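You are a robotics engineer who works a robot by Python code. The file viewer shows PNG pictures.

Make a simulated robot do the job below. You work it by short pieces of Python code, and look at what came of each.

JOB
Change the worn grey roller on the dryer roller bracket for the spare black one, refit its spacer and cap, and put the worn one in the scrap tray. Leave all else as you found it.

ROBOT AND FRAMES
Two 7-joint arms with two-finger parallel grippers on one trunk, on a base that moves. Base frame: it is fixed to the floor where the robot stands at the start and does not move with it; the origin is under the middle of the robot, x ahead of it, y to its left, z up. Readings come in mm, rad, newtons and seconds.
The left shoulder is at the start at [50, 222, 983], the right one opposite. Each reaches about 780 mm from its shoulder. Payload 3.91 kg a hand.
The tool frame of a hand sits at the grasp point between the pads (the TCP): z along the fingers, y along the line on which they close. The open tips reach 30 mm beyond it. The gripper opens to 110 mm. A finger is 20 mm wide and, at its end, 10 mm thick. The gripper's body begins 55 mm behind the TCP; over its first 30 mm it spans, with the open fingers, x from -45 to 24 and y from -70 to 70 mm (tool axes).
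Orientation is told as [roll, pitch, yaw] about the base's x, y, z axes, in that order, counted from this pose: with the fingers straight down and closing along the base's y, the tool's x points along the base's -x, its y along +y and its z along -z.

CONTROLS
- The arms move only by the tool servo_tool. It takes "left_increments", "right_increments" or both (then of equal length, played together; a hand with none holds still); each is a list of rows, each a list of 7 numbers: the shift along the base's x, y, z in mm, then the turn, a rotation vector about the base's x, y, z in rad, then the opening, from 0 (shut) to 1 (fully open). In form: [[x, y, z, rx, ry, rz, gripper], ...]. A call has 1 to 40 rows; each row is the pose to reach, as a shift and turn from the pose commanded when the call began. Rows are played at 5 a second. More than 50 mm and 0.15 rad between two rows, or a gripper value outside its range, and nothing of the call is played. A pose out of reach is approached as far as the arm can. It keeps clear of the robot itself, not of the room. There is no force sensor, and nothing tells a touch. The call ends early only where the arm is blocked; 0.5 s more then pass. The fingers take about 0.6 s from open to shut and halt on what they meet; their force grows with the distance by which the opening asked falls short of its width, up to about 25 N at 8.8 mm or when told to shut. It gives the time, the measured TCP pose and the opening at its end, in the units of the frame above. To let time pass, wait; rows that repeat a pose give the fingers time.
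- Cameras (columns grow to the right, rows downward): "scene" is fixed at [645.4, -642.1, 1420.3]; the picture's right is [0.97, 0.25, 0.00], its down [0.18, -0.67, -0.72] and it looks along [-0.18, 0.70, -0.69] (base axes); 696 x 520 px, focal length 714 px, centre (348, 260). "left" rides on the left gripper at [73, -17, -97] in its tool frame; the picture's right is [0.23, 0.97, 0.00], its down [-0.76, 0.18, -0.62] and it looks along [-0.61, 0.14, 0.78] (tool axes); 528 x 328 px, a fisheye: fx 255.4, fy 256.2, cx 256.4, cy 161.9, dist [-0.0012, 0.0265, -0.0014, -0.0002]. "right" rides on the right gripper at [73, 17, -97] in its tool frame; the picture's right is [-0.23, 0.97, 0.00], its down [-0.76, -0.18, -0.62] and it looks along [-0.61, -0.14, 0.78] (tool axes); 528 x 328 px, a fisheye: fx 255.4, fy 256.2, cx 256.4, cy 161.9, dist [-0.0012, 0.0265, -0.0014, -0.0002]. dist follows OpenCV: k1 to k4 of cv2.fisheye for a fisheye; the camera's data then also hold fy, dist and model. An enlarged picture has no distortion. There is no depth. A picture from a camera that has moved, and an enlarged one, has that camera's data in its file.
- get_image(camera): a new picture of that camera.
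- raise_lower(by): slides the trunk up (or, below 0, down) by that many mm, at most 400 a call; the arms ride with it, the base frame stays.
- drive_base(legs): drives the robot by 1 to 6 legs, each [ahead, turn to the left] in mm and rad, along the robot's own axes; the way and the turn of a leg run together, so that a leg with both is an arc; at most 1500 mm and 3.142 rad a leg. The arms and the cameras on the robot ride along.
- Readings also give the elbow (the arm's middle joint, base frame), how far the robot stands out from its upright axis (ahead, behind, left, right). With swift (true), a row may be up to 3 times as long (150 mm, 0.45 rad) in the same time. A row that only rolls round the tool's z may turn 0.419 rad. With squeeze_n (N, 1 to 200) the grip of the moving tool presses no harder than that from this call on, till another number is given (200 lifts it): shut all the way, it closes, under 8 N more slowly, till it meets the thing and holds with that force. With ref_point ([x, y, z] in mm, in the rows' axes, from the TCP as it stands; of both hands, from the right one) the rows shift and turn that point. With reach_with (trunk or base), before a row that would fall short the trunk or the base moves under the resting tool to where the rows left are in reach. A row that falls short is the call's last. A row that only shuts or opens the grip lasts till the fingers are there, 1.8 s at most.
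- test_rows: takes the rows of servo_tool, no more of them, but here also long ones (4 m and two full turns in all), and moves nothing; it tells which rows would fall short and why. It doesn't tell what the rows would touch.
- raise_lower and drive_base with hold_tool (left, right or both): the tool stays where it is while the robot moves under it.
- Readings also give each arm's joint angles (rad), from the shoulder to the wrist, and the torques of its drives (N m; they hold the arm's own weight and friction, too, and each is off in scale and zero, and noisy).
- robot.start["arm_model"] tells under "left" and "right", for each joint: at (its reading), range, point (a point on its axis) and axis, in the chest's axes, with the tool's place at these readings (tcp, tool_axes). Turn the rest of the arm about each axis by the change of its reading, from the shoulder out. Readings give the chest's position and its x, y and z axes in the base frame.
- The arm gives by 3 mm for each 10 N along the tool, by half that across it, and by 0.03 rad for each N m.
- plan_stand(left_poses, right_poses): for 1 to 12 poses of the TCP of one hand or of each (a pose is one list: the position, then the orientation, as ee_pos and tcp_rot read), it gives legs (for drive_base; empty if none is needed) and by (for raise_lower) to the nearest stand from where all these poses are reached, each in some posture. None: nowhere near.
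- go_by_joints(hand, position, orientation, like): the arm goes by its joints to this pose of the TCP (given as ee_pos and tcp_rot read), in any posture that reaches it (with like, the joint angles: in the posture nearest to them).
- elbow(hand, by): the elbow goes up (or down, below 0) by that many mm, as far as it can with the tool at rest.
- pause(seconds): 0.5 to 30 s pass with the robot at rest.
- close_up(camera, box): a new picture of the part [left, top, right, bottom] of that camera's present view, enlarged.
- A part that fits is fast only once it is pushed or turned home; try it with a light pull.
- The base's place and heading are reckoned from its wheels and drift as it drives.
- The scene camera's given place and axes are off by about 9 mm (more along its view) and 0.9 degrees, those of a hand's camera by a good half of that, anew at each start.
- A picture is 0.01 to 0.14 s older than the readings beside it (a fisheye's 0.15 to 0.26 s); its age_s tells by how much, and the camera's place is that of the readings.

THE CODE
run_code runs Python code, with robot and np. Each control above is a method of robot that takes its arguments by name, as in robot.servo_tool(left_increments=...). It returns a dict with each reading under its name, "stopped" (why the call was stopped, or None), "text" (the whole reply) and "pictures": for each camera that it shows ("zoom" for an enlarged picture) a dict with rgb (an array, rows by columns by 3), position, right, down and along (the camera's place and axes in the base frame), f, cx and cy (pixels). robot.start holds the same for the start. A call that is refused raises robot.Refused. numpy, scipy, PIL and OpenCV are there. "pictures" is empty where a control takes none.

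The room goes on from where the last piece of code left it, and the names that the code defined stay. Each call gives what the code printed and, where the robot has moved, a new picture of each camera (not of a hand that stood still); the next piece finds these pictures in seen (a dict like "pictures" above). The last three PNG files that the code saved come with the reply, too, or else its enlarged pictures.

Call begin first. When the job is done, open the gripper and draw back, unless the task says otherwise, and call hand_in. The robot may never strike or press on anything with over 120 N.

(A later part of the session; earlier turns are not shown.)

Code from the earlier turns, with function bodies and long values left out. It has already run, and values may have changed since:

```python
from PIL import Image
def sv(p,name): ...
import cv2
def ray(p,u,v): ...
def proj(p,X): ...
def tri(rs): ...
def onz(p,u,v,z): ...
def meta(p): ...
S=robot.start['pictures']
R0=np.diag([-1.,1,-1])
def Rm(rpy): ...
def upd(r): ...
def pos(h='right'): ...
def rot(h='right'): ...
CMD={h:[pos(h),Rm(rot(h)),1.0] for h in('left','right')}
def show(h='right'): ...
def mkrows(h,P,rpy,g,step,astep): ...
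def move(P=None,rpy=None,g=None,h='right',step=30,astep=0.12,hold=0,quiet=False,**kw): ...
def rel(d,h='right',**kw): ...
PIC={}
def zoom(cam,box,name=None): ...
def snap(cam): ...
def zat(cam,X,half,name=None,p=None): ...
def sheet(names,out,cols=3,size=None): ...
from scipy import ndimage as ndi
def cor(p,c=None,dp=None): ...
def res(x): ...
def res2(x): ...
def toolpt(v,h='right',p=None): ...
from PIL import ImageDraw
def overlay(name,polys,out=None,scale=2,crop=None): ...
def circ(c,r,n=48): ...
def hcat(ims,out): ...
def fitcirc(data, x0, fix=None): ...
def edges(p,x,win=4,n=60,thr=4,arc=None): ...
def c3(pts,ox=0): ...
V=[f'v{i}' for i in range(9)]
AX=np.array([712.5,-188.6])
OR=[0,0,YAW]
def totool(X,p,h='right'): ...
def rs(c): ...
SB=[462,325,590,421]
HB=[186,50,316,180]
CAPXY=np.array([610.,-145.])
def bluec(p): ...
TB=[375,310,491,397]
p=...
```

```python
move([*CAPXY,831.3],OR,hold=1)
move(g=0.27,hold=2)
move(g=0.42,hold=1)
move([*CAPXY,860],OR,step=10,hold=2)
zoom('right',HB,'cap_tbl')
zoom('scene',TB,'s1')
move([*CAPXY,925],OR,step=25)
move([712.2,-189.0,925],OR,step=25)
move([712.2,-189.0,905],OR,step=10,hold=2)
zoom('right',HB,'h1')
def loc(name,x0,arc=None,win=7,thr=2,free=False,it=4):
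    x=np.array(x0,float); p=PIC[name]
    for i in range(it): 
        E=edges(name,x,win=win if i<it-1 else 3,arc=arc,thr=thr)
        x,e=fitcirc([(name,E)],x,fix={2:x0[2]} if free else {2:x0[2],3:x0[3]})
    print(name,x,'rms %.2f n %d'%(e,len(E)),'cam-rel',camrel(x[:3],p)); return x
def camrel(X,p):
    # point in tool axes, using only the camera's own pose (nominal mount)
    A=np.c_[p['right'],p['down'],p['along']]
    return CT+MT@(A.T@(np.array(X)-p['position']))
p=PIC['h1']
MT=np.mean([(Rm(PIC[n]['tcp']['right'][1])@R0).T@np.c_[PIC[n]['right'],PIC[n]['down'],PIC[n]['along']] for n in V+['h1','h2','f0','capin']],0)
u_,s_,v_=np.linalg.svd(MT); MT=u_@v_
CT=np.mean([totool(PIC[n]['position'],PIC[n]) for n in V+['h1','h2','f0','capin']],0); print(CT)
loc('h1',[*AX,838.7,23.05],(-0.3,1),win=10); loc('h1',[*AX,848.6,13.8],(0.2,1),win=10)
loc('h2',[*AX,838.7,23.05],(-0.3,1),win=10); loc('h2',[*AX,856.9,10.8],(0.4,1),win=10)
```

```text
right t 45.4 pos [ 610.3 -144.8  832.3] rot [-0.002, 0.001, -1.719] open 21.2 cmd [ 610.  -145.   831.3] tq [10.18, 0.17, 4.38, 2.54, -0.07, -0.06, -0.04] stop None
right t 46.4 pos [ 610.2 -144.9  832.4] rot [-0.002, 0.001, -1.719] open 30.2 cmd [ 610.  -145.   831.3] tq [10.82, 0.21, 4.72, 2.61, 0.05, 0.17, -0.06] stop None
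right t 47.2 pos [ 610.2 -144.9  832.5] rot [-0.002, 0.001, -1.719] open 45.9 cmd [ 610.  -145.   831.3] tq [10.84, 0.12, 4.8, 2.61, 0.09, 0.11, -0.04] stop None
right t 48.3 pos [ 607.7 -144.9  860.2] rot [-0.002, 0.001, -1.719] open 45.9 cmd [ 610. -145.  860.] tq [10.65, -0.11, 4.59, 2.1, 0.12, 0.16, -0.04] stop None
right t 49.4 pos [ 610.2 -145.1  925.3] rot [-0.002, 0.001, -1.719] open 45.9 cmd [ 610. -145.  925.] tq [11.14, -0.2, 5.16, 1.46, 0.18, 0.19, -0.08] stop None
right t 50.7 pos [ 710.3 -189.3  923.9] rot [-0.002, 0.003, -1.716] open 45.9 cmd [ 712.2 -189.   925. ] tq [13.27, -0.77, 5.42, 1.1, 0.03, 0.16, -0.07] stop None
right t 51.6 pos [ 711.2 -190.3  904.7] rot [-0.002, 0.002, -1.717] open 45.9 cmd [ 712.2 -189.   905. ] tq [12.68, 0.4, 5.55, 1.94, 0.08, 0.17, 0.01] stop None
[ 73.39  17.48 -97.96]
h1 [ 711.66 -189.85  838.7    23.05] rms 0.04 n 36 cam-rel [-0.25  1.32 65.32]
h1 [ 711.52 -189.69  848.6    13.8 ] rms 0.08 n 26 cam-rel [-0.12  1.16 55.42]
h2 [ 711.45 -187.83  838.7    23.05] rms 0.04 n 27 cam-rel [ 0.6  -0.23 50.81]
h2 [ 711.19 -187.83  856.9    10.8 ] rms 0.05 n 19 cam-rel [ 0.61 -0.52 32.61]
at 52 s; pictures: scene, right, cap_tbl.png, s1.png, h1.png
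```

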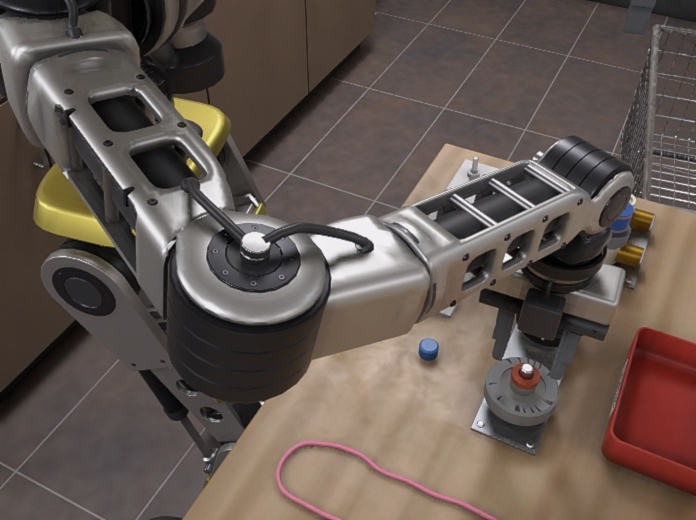

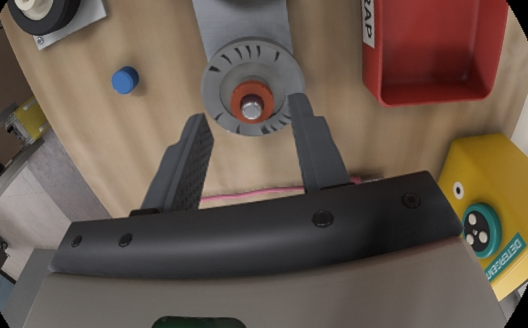

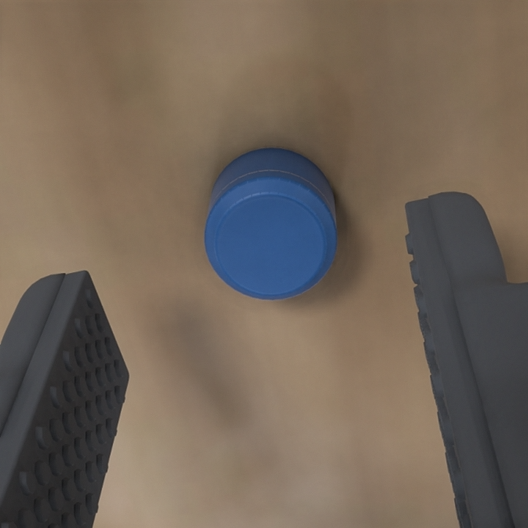

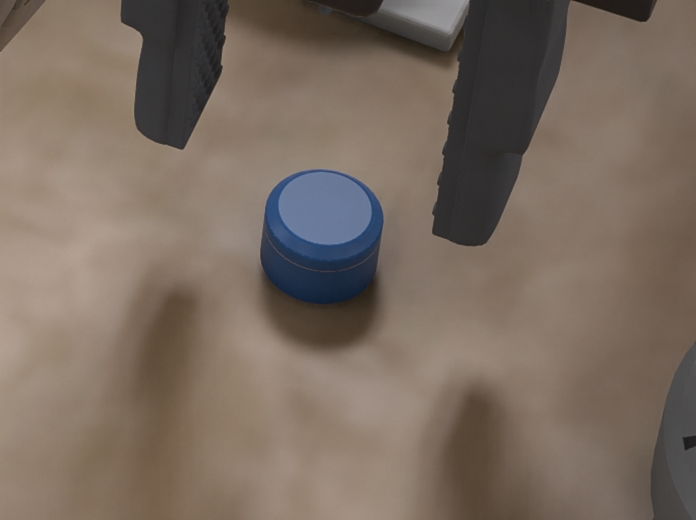

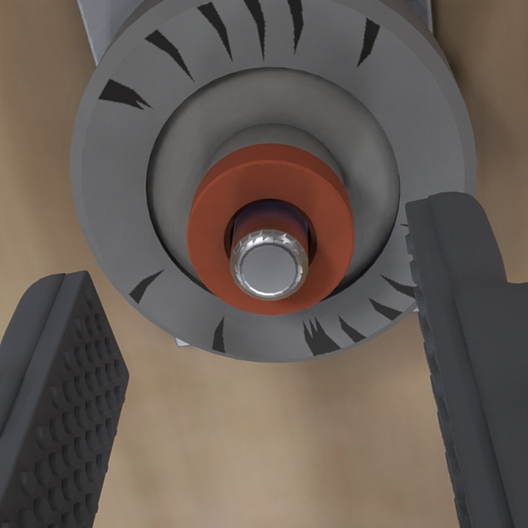

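```python
def locr(name,x0,arc=None,win=8,thr=2,it=4,q=False):
    x=np.array(x0,float); p=PIC[name]
    for i in range(it): 
        E=edges(name,x,win=win if i<it-1 else 3,arc=arc,thr=thr,n=90)
        x,e=fitcirc([(name,E)],x,fix={3:x0[3]} if i>0 else {2:x0[2],3:x0[3]})
    c=camrel(x[:3],p)
    if not q: print(name,x,'rms %.2f n %d'%(e,len(E)),'cam-rel',c)
    return x,c
for n in('h1','h2','capin'): locr(n,[*AX,838.7,23.05],(-0.3,1),win=10)
move([712.4,-189.0,880],OR,step=7,hold=2)
zoom('right',HB,'h3'); locr('h3',[*AX,838.7,23.05],(-0.3,1),win=10)
zoom('scene',SB,'s1')
```

```text
h1 [ 711.65 -189.87  838.62   23.05] rms 0.04 n 54 cam-rel [-0.27  1.32 65.39]
h2 [ 711.48 -187.78  838.95   23.05] rms 0.03 n 40 cam-rel [ 0.66 -0.2  50.56]
capin [ 711.86 -188.27  837.99   23.05] rms 0.04 n 54 cam-rel [-0.36  1.86 92.87]
right t 52.9 pos [ 712.1 -190.5  878.7] rot [-0.002, 0.001, -1.717] open 45.9 cmd [ 712.4 -189.   880. ] tq [13.12, 0.26, 5.78, 2.16, 0.04, 0.09, 0.0] stop None
h3 [ 711.99 -189.03  839.17   23.05] rms 0.08 n 52 cam-rel [ 0.54  0.4  39.75]
at 53 s; pictures: scene, right, h3.png, s1.png
```

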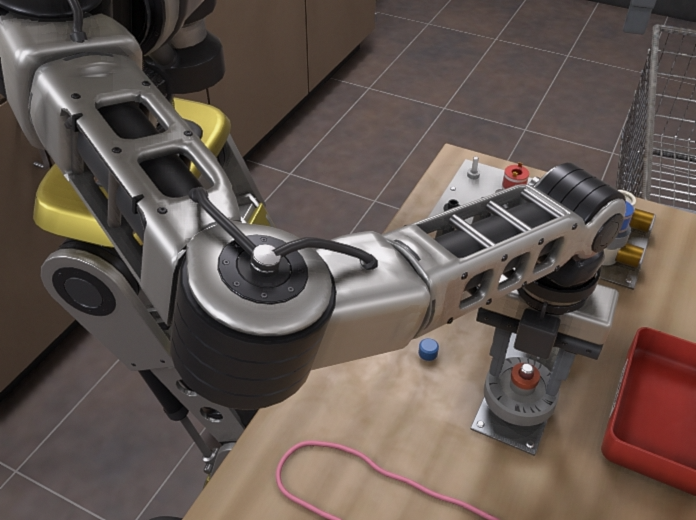

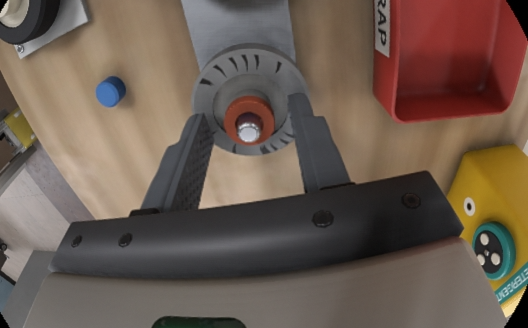

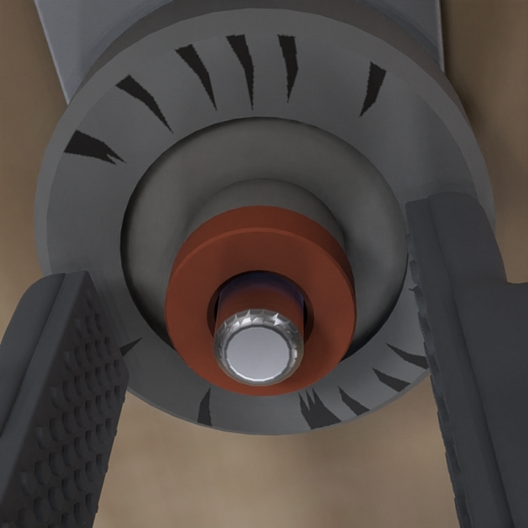

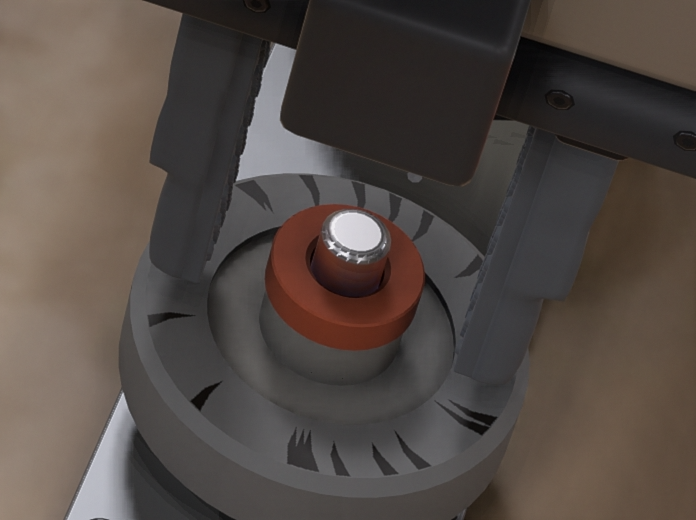

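```python
rel([0.3,0,1.0],hold=1)
move(g=0.0,hold=3,squeeze_n=15)
zoom('right',HB,'sp_grip'); locr('sp_grip',[*AX,838.7,23.05],(-0.3,1),win=10)
rel([0,0,8],step=3,hold=1)
zoom('scene',SB,'s1')
rel([0,0,30],step=5,hold=2)
zoom('right',HB,'sp_in')
zoom('scene',[462,305,590,401],'s2')
```

```text
right t 53.4 pos [ 712. -188.  881.] rot [-0.002, 0.002, -1.717] open 45.9 cmd [ 712.7 -189.   881. ] tq [13.12, 0.62, 5.34, 1.9, 0.13, 0.18, -0.04] stop None
right t 55.2 pos [ 712.1 -188.   881.2] rot [-0.002, 0.002, -1.717] open 27.1 cmd [ 712.7 -189.   881. ] tq [12.69, -0.07, 5.53, 1.78, 0.06, 0.17, -0.03] stop None
sp_grip [ 711.6  -187.16  838.91   23.05] rms 0.06 n 41 cam-rel [ 0.12  0.22 41.39]
right t 56.2 pos [ 711.8 -189.4  888.4] rot [-0.002, 0.002, -1.717] open 27.1 cmd [ 712.7 -189.   889. ] tq [13.19, 0.39, 5.86, 1.65, 0.18, 0.19, -0.1] stop None
right t 57.9 pos [ 711.5 -190.2  918.4] rot [-0.002, 0.002, -1.717] open 27.1 cmd [ 712.7 -189.   919. ] tq [12.52, -0.16, 5.32, 1.29, 0.09, 0.16, -0.05] stop None
at 58 s; pictures: scene, right, s1.png, sp_in.png, s2.png
```

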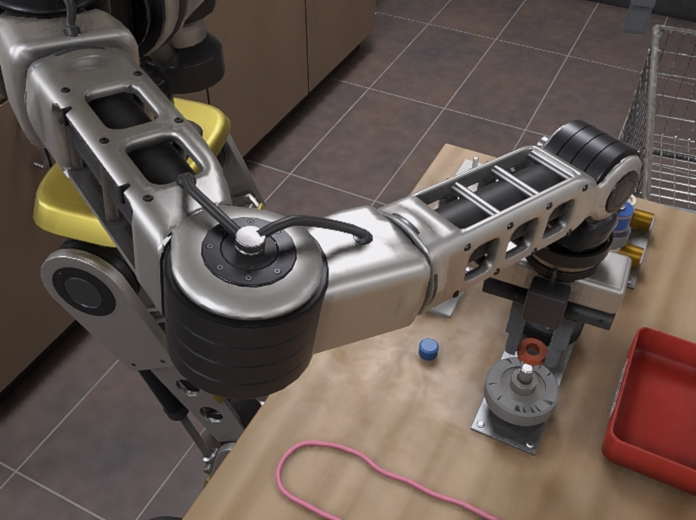

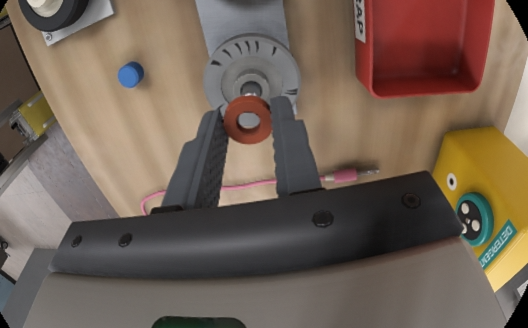

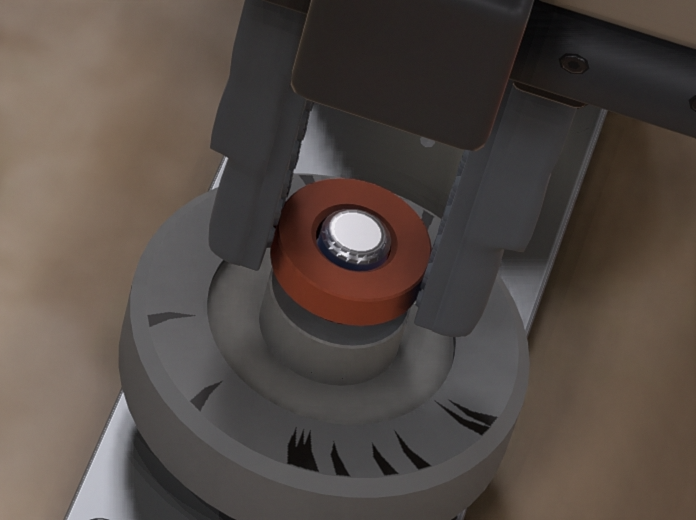

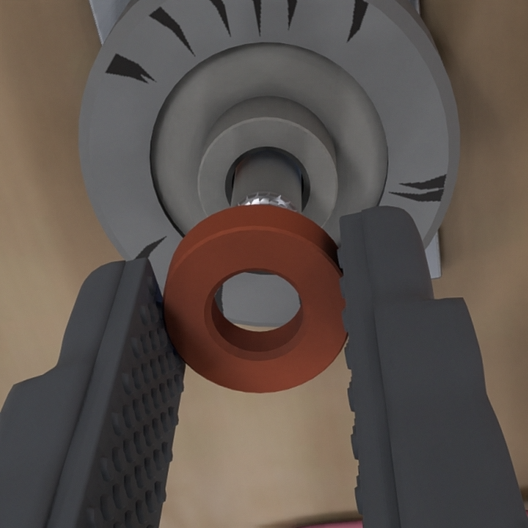

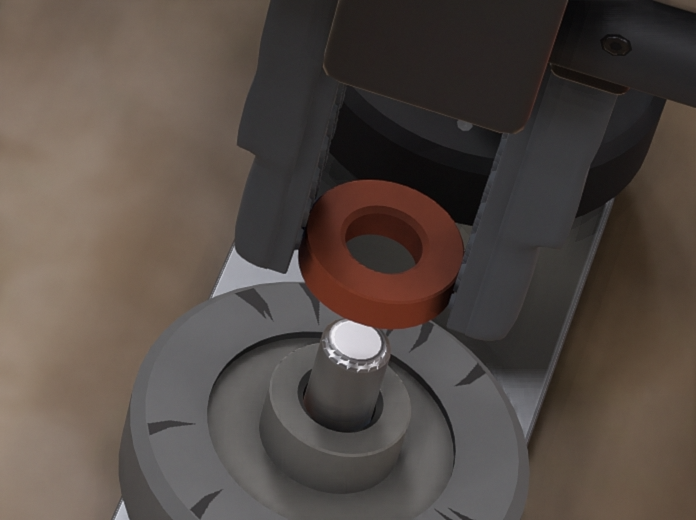

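```python
SPXY=np.array([598.,-205.])
move([*SPXY,919],OR,step=25)
move([*SPXY,842],OR,step=20,hold=1)
pp=snap('scene'); u,v=proj(cor(dict(pp,cam='scene')),[*SPXY,808])[0]; TB2=[u-58,v-50,u+58,v+37]
def redc(p):
    a=p['rgb'].astype(float); m=(a[...,0]>a[...,1]*1.8)&(a[...,0]>50)
    L,n=ndi.label(m); k=np.argmax(ndi.sum(m,L,range(1,n+1)))+1; c=ndi.center_of_mass(L==k); return np.array([c[1],c[0]])
for zc in (834,832.5,831,830):
    move([*SPXY,zc],OR,step=4,hold=1)
    p=zoom('scene',TB2); print('   red',redc(p))
sv(p,'s1.png')
```

```text
right t 59.9 pos [ 596.9 -205.   918.5] rot [-0.002, 0.002, -1.717] open 27.1 cmd [ 598. -205.  919.] tq [9.72, -0.32, 4.56, 1.65, 0.1, 0.13, -0.04] stop None
right t 61.1 pos [ 597.3 -204.2  839.7] rot [-0.002, 0.002, -1.717] open 27.1 cmd [ 598. -205.  842.] tq [9.73, 1.16, 4.57, 3.16, 0.07, 0.12, -0.05] stop None
right t 61.8 pos [ 597.  -204.1  832.5] rot [-0.002, 0.001, -1.717] open 27.1 cmd [ 598. -205.  834.] tq [9.31, 0.99, 4.52, 2.65, 0.05, 0.03, -0.05] stop None
   red [340.6 300.7]
right t 62.3 pos [ 598.1 -204.4  832.9] rot [-0.002, 0.002, -1.717] open 27.1 cmd [ 598.  -205.   832.5] tq [9.12, 0.61, 4.67, 2.65, -0.04, 0.07, -0.02] stop None
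   red [340.19 303.77]
right t 62.8 pos [ 597.2 -206.4  830.6] rot [-0.002, 0.002, -1.717] open 27.1 cmd [ 598. -205.  831.] tq [8.72, 0.39, 4.2, 2.48, -0.07, -0.05, -0.03] stop None
   red [338.44 308.92]
right t 63.3 pos [ 597.2 -206.4  830.5] rot [0.0, 0.002, -1.717] open 27.1 cmd [ 598. -205.  830.] tq [8.61, 0.79, 4.27, 2.57, 0.06, -0.03, -0.07] stop None
   red [338.53 308.87]
at 63 s; pictures: scene, right, s1.png
```

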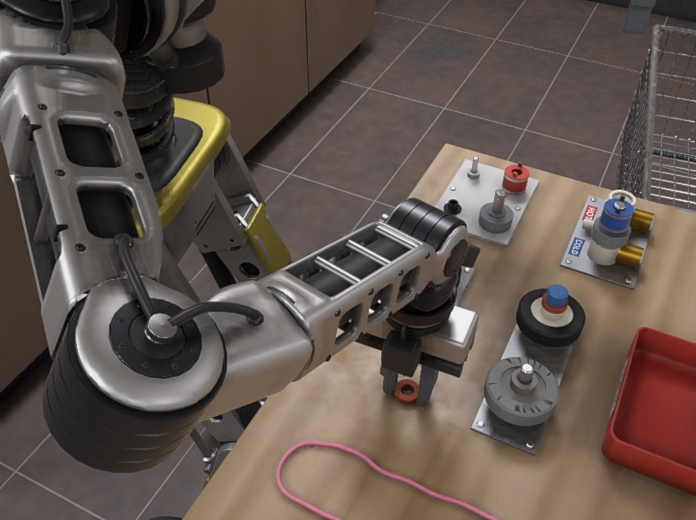

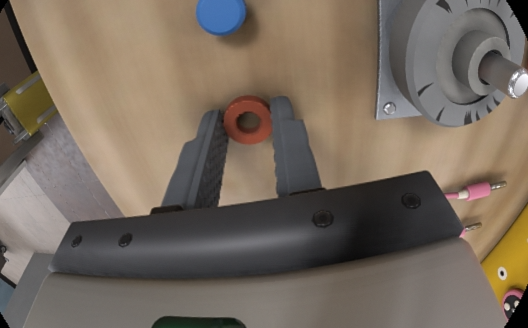

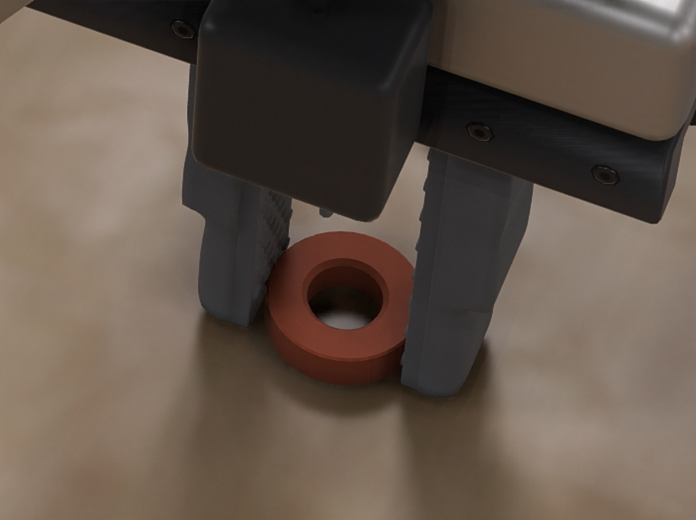

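```python
move([*SPXY,830.6],OR)
move(g=0.33,hold=2)
move(g=0.45,hold=1)
move([*SPXY,860],OR,step=10,hold=2)
zoom('right',HB,'sp_tbl')
move([*SPXY,935],OR,step=25)
move([712.6,-189.0,935],OR,step=25,g=0.88,hold=2)
zoom('right',[300,0,528,200],'t1')
zoom('scene',[560,300,696,520],'t2')
```

```text
right t 63.6 pos [ 597.2 -206.4  830.5] rot [0.0, 0.002, -1.717] open 27.1 cmd [ 598.  -205.   830.6] tq [8.71, 0.63, 4.29, 3.04, 0.06, 0.01, -0.05] stop None
right t 64.6 pos [ 597.5 -204.6  830.2] rot [-0.002, 0.002, -1.717] open 36.1 cmd [ 598.  -205.   830.6] tq [9.57, 0.8, 4.87, 2.89, 0.09, 0.16, -0.08] stop None
right t 65.4 pos [ 597.5 -204.5  830.2] rot [-0.002, 0.002, -1.717] open 49.2 cmd [ 598.  -205.   830.6] tq [9.42, 0.65, 4.82, 2.7, 0.07, 0.1, -0.02] stop None
right t 66.5 pos [ 596.8 -205.1  859.6] rot [0.0, 0.002, -1.717] open 49.2 cmd [ 598. -205.  860.] tq [9.56, 0.81, 4.95, 2.67, 0.18, 0.17, -0.09] stop None
right t 67.6 pos [ 595.3 -206.1  936.2] rot [0.0, 0.002, -1.717] open 49.2 cmd [ 598. -205.  935.] tq [8.98, 0.0, 4.67, 1.02, 0.17, 0.18, -0.11] stop None
right t 69.1 pos [ 712.5 -190.4  934.6] rot [-0.002, 0.002, -1.717] open 97.2 cmd [ 712.6 -189.   935. ] tq [12.48, 0.13, 5.71, 1.66, -0.01, 0.04, 0.01] stop None
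at 69 s; pictures: scene, right, sp_tbl.png, t1.png, t2.png
```

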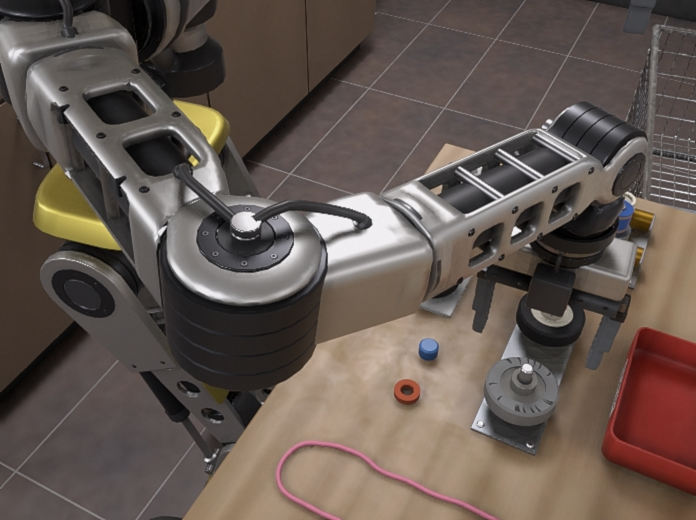

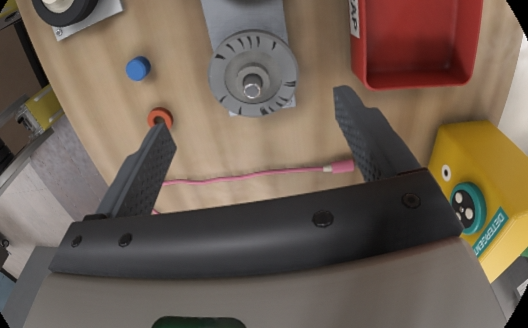

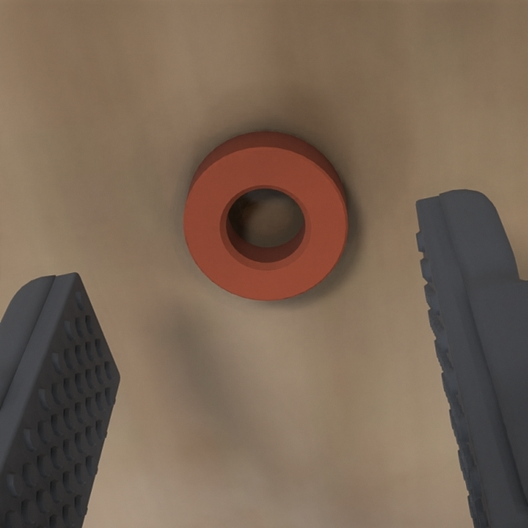

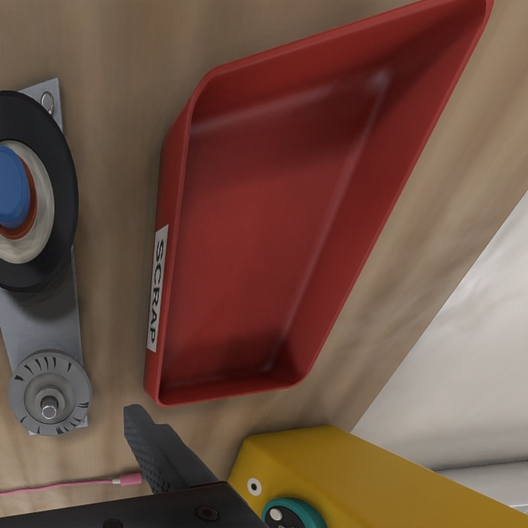

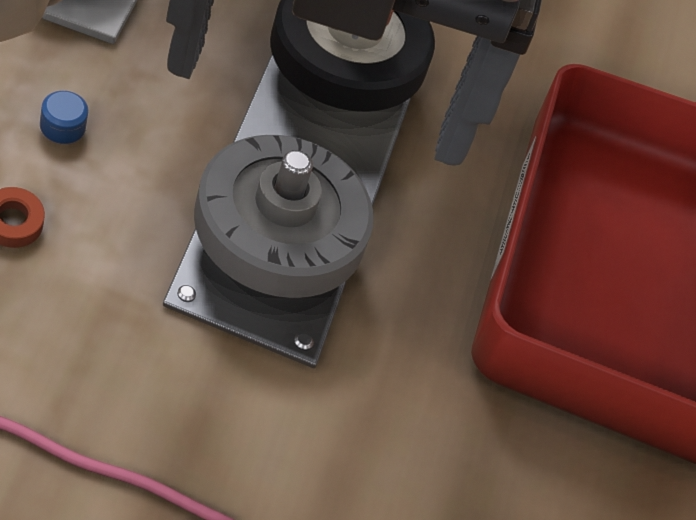

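```python
a,b=cor(PIC['t1']),cor(PIC['t2'])
X1,e=tri([ray(a,207,72),ray(b,566,67)]); print(X1,e)
X2,e=tri([ray(a,160,403),ray(b,498,320)]); print(X2,e)
zr=(X1[2]+X2[2])/2
C4=np.array([onz(a,*uv,zr) for uv in[(207,72),(160,403),(303,381),(492,-3)]]); print(C4, C4.mean(0))
TR=C4.mean(0)
def test(P,o,h='right'):
    rows,_,_,_=mkrows(h,P,o,None,50,0.15); r=robot.test_rows(**{h+'_increments':rows}); print(r['text'])
test([TR[0],TR[1],930],[0,0,-0.21]); test([TR[0],TR[1],838],[0,0,-0.21])
```

```text
[834.42 -74.18 833.67] [3.006249474804166, 3.006249474804167]
[ 801.08 -226.55  838.03] [1.6742706758455173, 1.6742706758454813]
[[ 836.62  -73.72  835.85]
 [ 803.53 -227.87  835.85]
 [ 917.83 -252.23  835.85]
 [ 946.29  -99.28  835.85]] [ 876.07 -163.27  835.85]
every row is in reach
right hand would fall short: row 11 (row 11: the arm is stretched; short by 11.0 mm and 0.07 rad; the last pose is in reach with the trunk moved by -50.0 mm; with reach_with the robot looks for a place from which the rows are in reach)
at 69 s; pictures: scene
```

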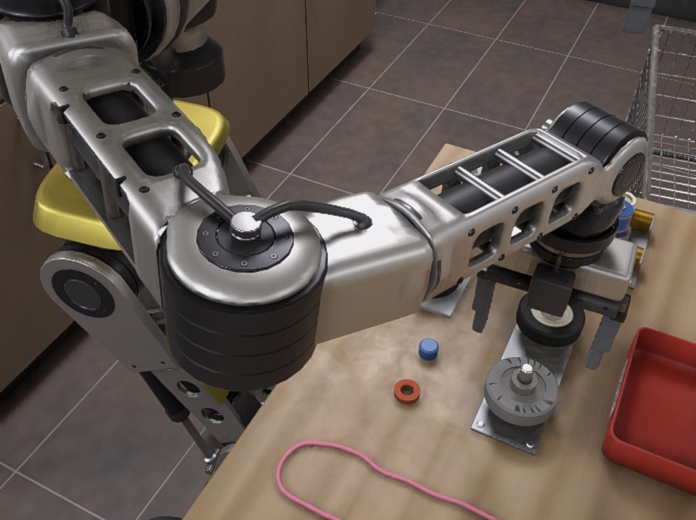

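```python
move([712.6,-189.0,1000],OR,step=30)
r=upd(robot.raise_lower(by=-65)); print(r['text'])
for h in('left','right'): CMD[h][0]=pos(h); CMD[h][1]=Rm(rot(h))
move([712.6,-189.0,905],OR,step=15,g=0.88,hold=2)
zoom('right',HB,'h1'); x,c=locr('h1',[*AX,838.7,23.05],(-0.3,1),win=14)
test([866,-168,836],[0,0,-0.21])
```

```text
right t 70.2 pos [ 712.8 -188.5 1000.1] rot [0.0, 0.002, -1.717] open 97.2 cmd [ 712.6 -189.  1000. ] tq [13.11, -0.99, 5.88, 0.87, 0.1, 0.19, -0.04] stop None
time_s: 71.5
left_ee_pos: [749.5, 123.0, 1070.2]
left_tcp_rot: [0.001, -0.001, 0.003]
left_opening: 109.9
left_joint angles: [1.655, 0.389, -1.169, 1.312, 1.536, -2.009, 0.93]
left_joint torques: [13.59, 1.94, 5.4, 0.16, -0.29, 0.12, -0.04]
left_elbow: [577.2, 320.1, 1140.6]
right_ee_pos: [713.2, -188.8, 935.2]
right_tcp_rot: [0.0, 0.002, -1.717]
right_opening: 97.2
right_joint angles: [1.587, 0.759, -1.531, 1.703, -1.552, 1.618, -0.476]
right_joint torques: [12.25, -0.06, 5.49, 0.88, -0.03, 0.05, -0.04]
right_elbow: [529.3, -411.9, 1110.1]
trunk travel left (down, up): [-347.0, 136.0]
robot x, y, heading: [249.1, 2.9, 0.004]
stands out: [550.0, 293.0, 391.0, 475.0]
chest position: [247.6, -0.1, 1106.7]
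chest axes: [[1.0, 0.0039, 0.0001], [-0.0039, 1.0, 0.0], [-0.0001, 0.0, 1.0]]
right t 72.6 pos [ 712.6 -188.6  904.9] rot [0.0, 0.002, -1.717] open 97.2 cmd [ 712.6 -189.   905. ] tq [12.94, 0.08, 5.84, 1.51, 0.14, 0.14, -0.06] stop None
h1 [ 712.87 -189.29  838.73   23.05] rms 0.03 n 54 cam-rel [-0.46 -0.23 65.56]
every row is in reach
at 73 s; pictures: scene, right, left, h1.png
```

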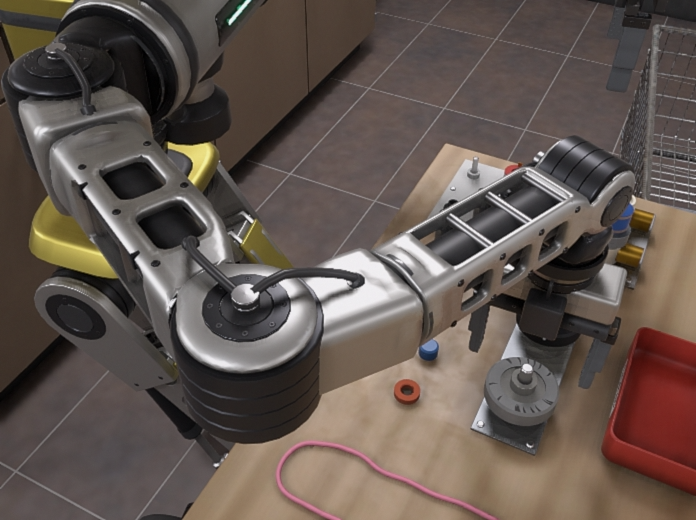

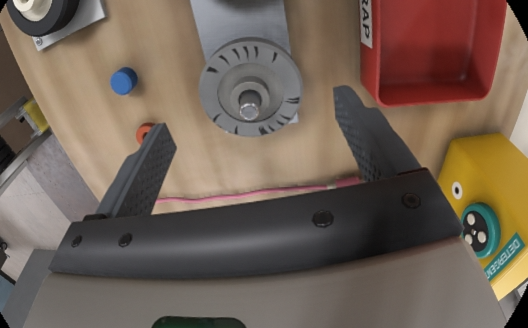

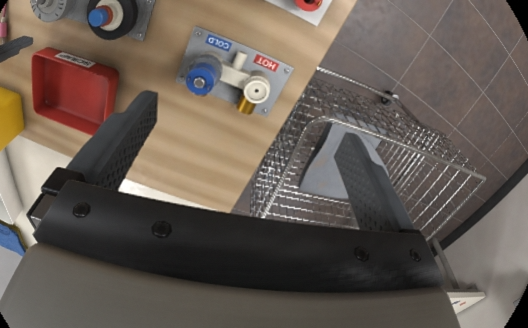

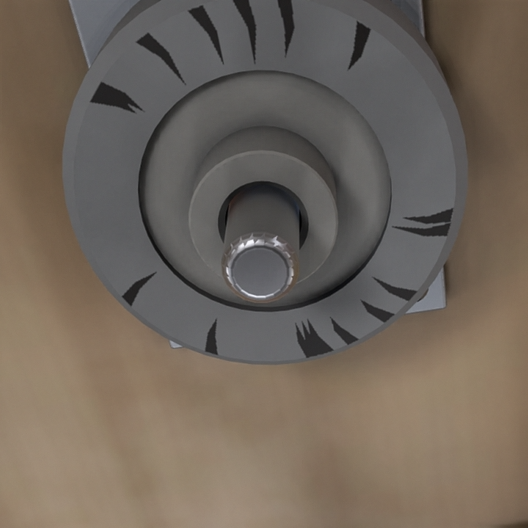

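```python
move([712.6,-189.2,850.5],OR,step=10,hold=2)
RB=[150,50,350,230]
zoom('right',RB,'h1'); x,c=locr('h1',[*AX,838.7,23.05],(-0.3,1),win=10)
move(g=0.0,hold=3,squeeze_n=25)
zoom('right',RB,'worn_grip'); x,c=locr('worn_grip',[*AX,838.7,23.05],(-0.3,1),win=10)
rel([0,0,10],step=3,hold=1)
zoom('scene',[452,325,600,436],'s1')
```

```text
right t 74.3 pos [ 711.2 -189.4  849. ] rot [0.0, 0.002, -1.717] open 97.2 cmd [ 712.6 -189.2  850.5] tq [13.39, 0.44, 5.89, 1.69, 0.09, 0.2, 0.0] stop None
h1 [ 710.49 -187.81  839.72   23.05] rms 0.05 n 52 cam-rel [0.5  0.38 9.93]
right t 75.5 pos [ 711.  -189.   848.2] rot [0.001, 0.002, -1.719] open 73.3 cmd [ 712.6 -189.2  850.5] tq [12.9, -0.37, 5.74, 1.68, 0.12, 0.15, -0.07] stop None
worn_grip [ 710.61 -189.17  839.04   23.05] rms 0.04 n 51 cam-rel [ 0.46 -0.5   9.96]
right t 76.6 pos [ 711.  -189.1  860.8] rot [0.001, 0.002, -1.719] open 73.3 cmd [ 712.6 -189.2  860.5] tq [13.25, 0.11, 6.11, 1.54, 0.16, 0.18, -0.08] stop None
at 77 s; pictures: scene, right, h1.png, worn_grip.png, s1.png
```

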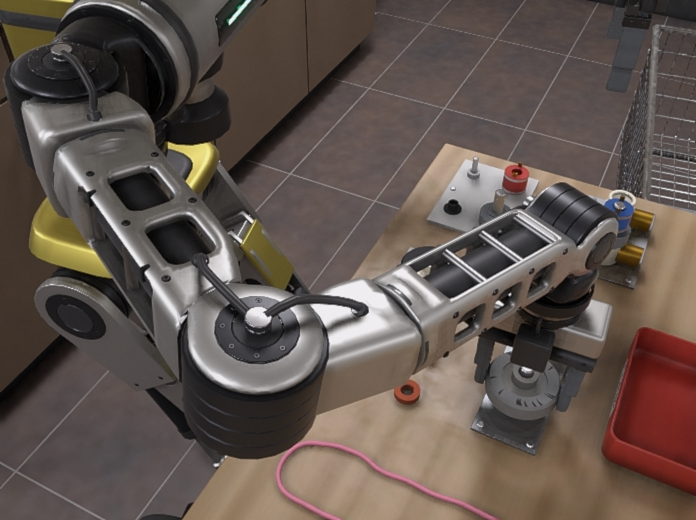

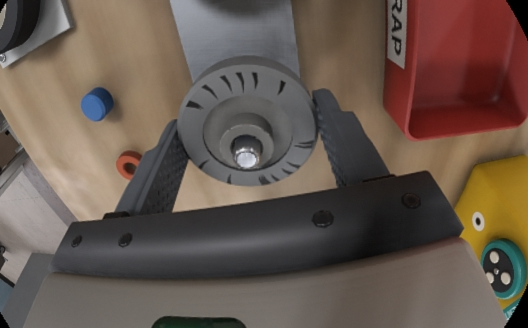

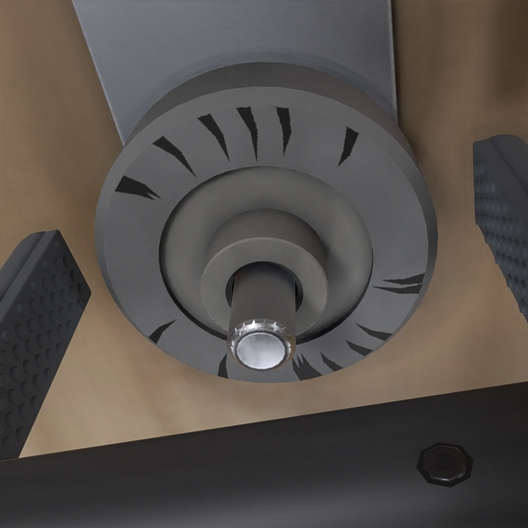

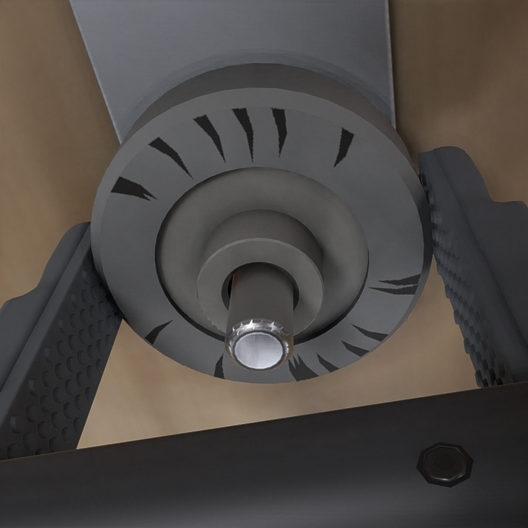

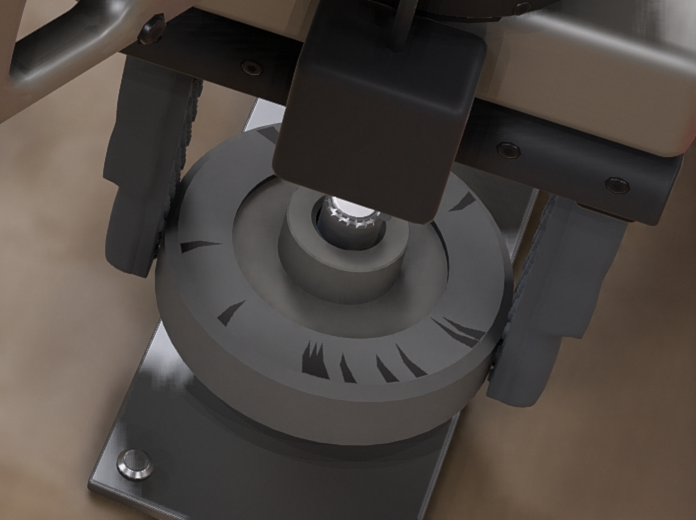

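```python
move([712.6,-189.2,890],OR,step=5,hold=1)
move([712.6,-189.2,935],OR,step=6,hold=2)
zoom('right',RB,'worn_in'); locr('worn_in',[*pos()[:2],pos()[2]-10,23.05],(-0.3,1),win=10)
zoom('scene',[452,305,600,436],'s1')
```

```text
right t 78.1 pos [ 712.2 -188.5  889.2] rot [0.001, 0.002, -1.719] open 73.3 cmd [ 712.6 -189.2  890. ] tq [12.96, 0.12, 6.1, 1.34, 0.17, 0.23, -0.02] stop None
right t 80.2 pos [ 711.1 -188.9  934.7] rot [0.001, 0.002, -1.719] open 73.3 cmd [ 712.6 -189.2  935. ] tq [12.87, -1.05, 5.96, 0.5, 0.08, 0.17, -0.09] stop None
worn_in [ 710.94 -186.87  923.52   23.05] rms 0.09 n 52 cam-rel [ 0.42 -0.52  9.98]
at 80 s; pictures: scene, right, worn_in.png, s1.png
```

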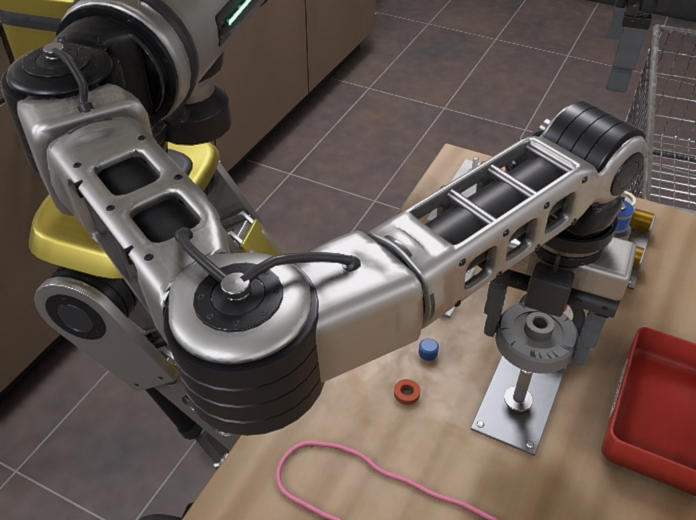

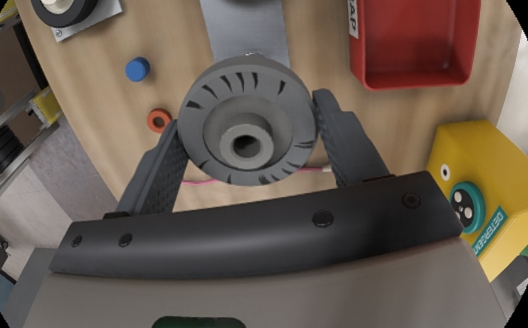

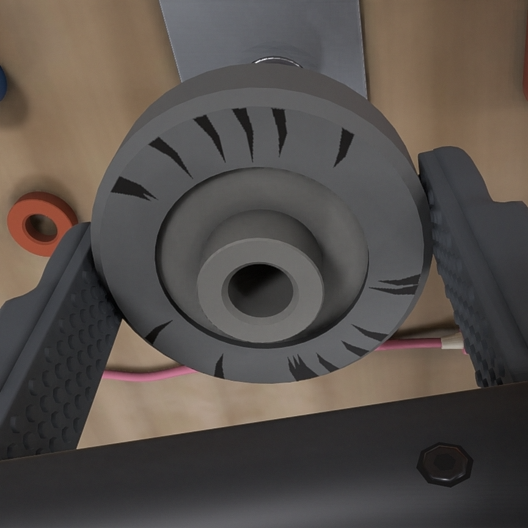

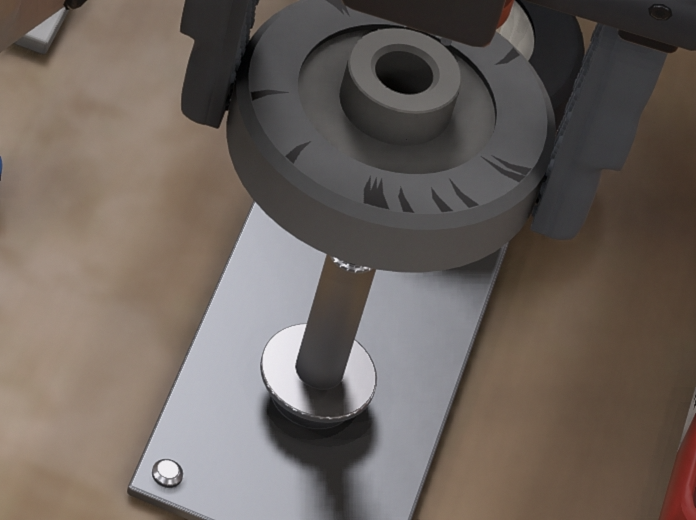

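```python
def ortho(p,z=800,xr=(440,1000),yr=(-420,160),s=1.6):
    xs=np.arange(xr[0],xr[1],1/s); ys=np.arange(yr[1],yr[0],-1/s); Xg,Yg=np.meshgrid(xs,ys)
    uv=proj(cor(p),np.c_[Xg.ravel(),Yg.ravel(),np.full(Xg.size,z)]).astype(np.float32)
    im=Image.fromarray(cv2.remap(p['rgb'],uv[:,0].reshape(Xg.shape)-.5,uv[:,1].reshape(Xg.shape)-.5,cv2.INTER_LINEAR)); d=ImageDraw.Draw(im)
    for x in range(500,1000,100): d.line([(x-xr[0])*s,0,(x-xr[0])*s,im.height],fill='white'); d.text(((x-xr[0])*s+2,2),str(x))
    for y in range(-400,160,100): d.line([0,(yr[1]-y)*s,im.width,(yr[1]-y)*s],fill='white'); d.text((2,(yr[1]-y)*s+2),str(y))
    return im
hcat([ortho(dict(S['scene'],cam='scene')),ortho(snap('right'))],'o1.png')
```

```text
at 80 s; pictures: o1.png
```

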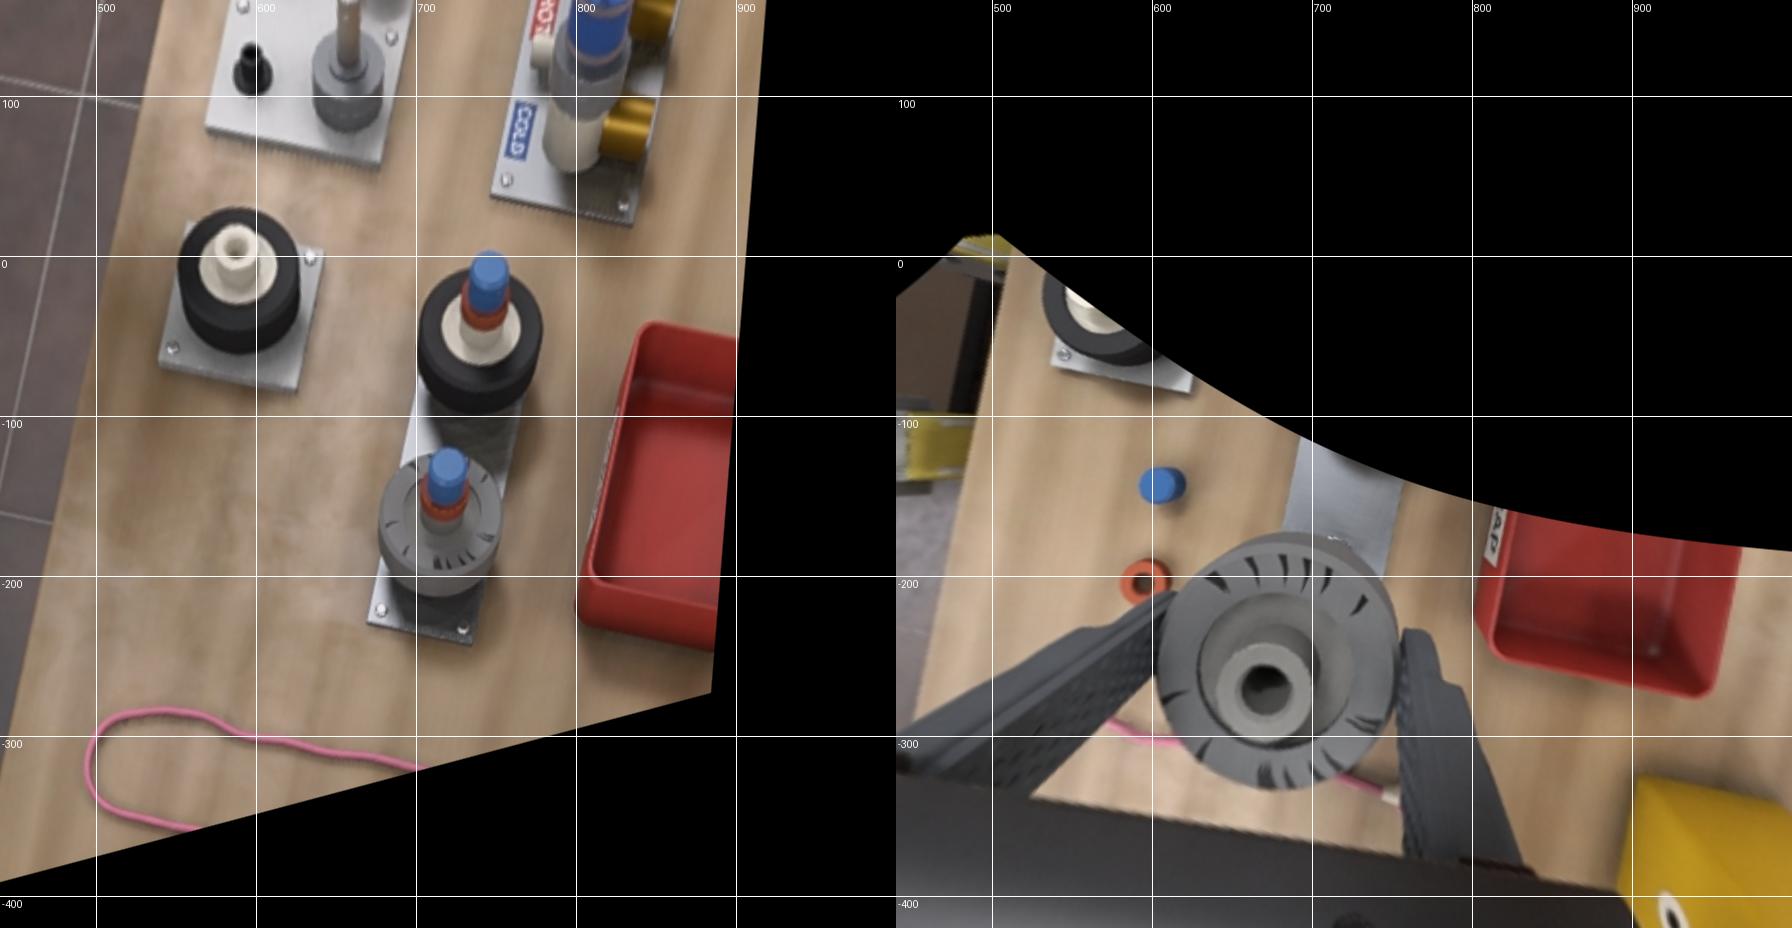

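```python
def onaxis(p,u,v,xy):
    X,e=tri([ray(cor(p),u,v),(np.array([*xy,0.]),np.array([0,0,1.]))]); return X,e
print('collar top',onaxis(PIC['s1'],319,375,[711.6,-189]))
PK=np.array([778.,-283.])
move([*PK,935],OR,step=20)
move([*PK,850],OR,step=17,hold=2)
zoom('right',[100,0,400,230],'h1')
zat('scene',[*PK,825],70,'s1')
```

```text
collar top (array([ 711.83, -189.03,  811.87]), [0.23404388210552188, 0.23404388210553018])
right t 81.9 pos [ 776.9 -282.8  935.5] rot [0.004, -0.005, -1.719] open 73.3 cmd [ 778. -283.  935.] tq [14.92, -0.53, 5.41, 1.16, -0.02, 0.05, 0.04] stop None
right t 83.4 pos [ 779.2 -281.9  850.5] rot [0.004, -0.005, -1.719] open 73.3 cmd [ 778. -283.  850.] tq [14.79, -0.01, 5.91, 1.46, 0.06, 0.14, 0.01] stop None
at 83 s; pictures: scene, right, h1.png, s1.png
```

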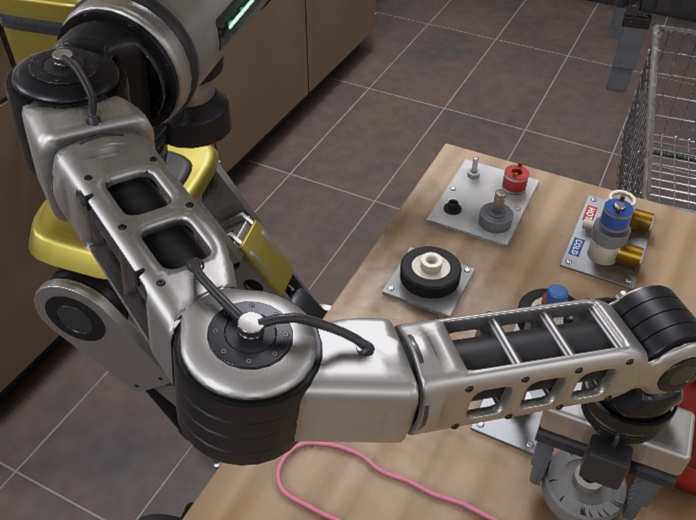

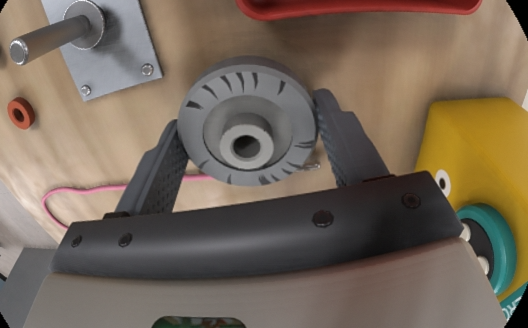

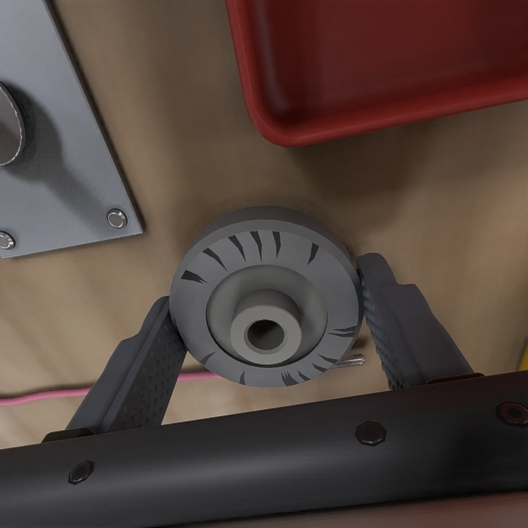

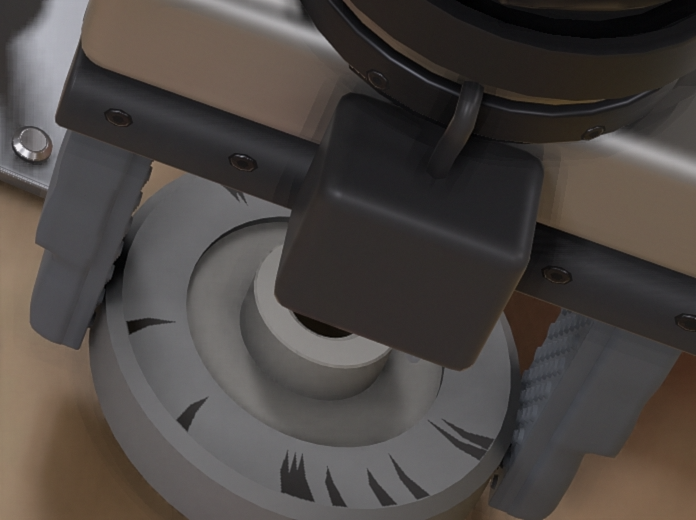

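```python
def shift(a,b,box):
    x0,y0,x1,y1=box; A=cv2.cvtColor(a['rgb'],cv2.COLOR_RGB2GRAY); B=cv2.cvtColor(b['rgb'],cv2.COLOR_RGB2GRAY)
    m=cv2.matchTemplate(B,A[y0:y1,x0:x1],cv2.TM_CCOEFF_NORMED); j=np.unravel_index(m.argmax(),m.shape); return (j[1]-x0,j[0]-y0,round(float(m.max()),2))
PB=[520,420,660,520]
ref=zoom('scene',PB)
for zc in (841,839,837.5,836,835):
    move([*PK,zc],OR,step=4,hold=1)
    p=zoom('scene',PB); print('   ',shift(ref,p,(120,280,380,420)))
sv(p,'s1.png')
```

```text
right t 84.3 pos [ 777.7 -283.3  839.6] rot [0.002, -0.005, -1.719] open 73.3 cmd [ 778. -283.  841.] tq [14.08, -0.36, 5.52, 1.3, -0.03, 0.06, -0.04] stop None
    (np.int64(-17), np.int64(24), 0.97)
right t 84.8 pos [ 775.9 -282.8  838.7] rot [0.004, -0.005, -1.719] open 73.3 cmd [ 778. -283.  839.] tq [13.89, -0.44, 5.92, 1.11, 0.07, 0.09, 0.0] stop None
    (np.int64(-19), np.int64(29), 0.96)
right t 85.3 pos [ 778.1 -283.3  837.1] rot [0.004, -0.005, -1.719] open 73.3 cmd [ 778.  -283.   837.5] tq [14.3, -0.3, 5.26, 1.28, 0.05, 0.13, -0.06] stop None
    (np.int64(-22), np.int64(35), 0.95)
right t 85.8 pos [ 777.7 -283.1  835.8] rot [0.004, -0.005, -1.719] open 73.3 cmd [ 778. -283.  836.] tq [13.83, -0.17, 5.47, 1.43, 0.04, 0.04, -0.01] stop None
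    (np.int64(-23), np.int64(38), 0.94)
right t 86.3 pos [ 778.6 -282.1  834.6] rot [0.004, -0.005, -1.719] open 73.3 cmd [ 778. -283.  835.] tq [14.16, -0.05, 5.57, 1.1, 0.03, 0.06, -0.04] stop None
    (np.int64(-24), np.int64(42), 0.94)
at 86 s; pictures: scene, right, s1.png
```

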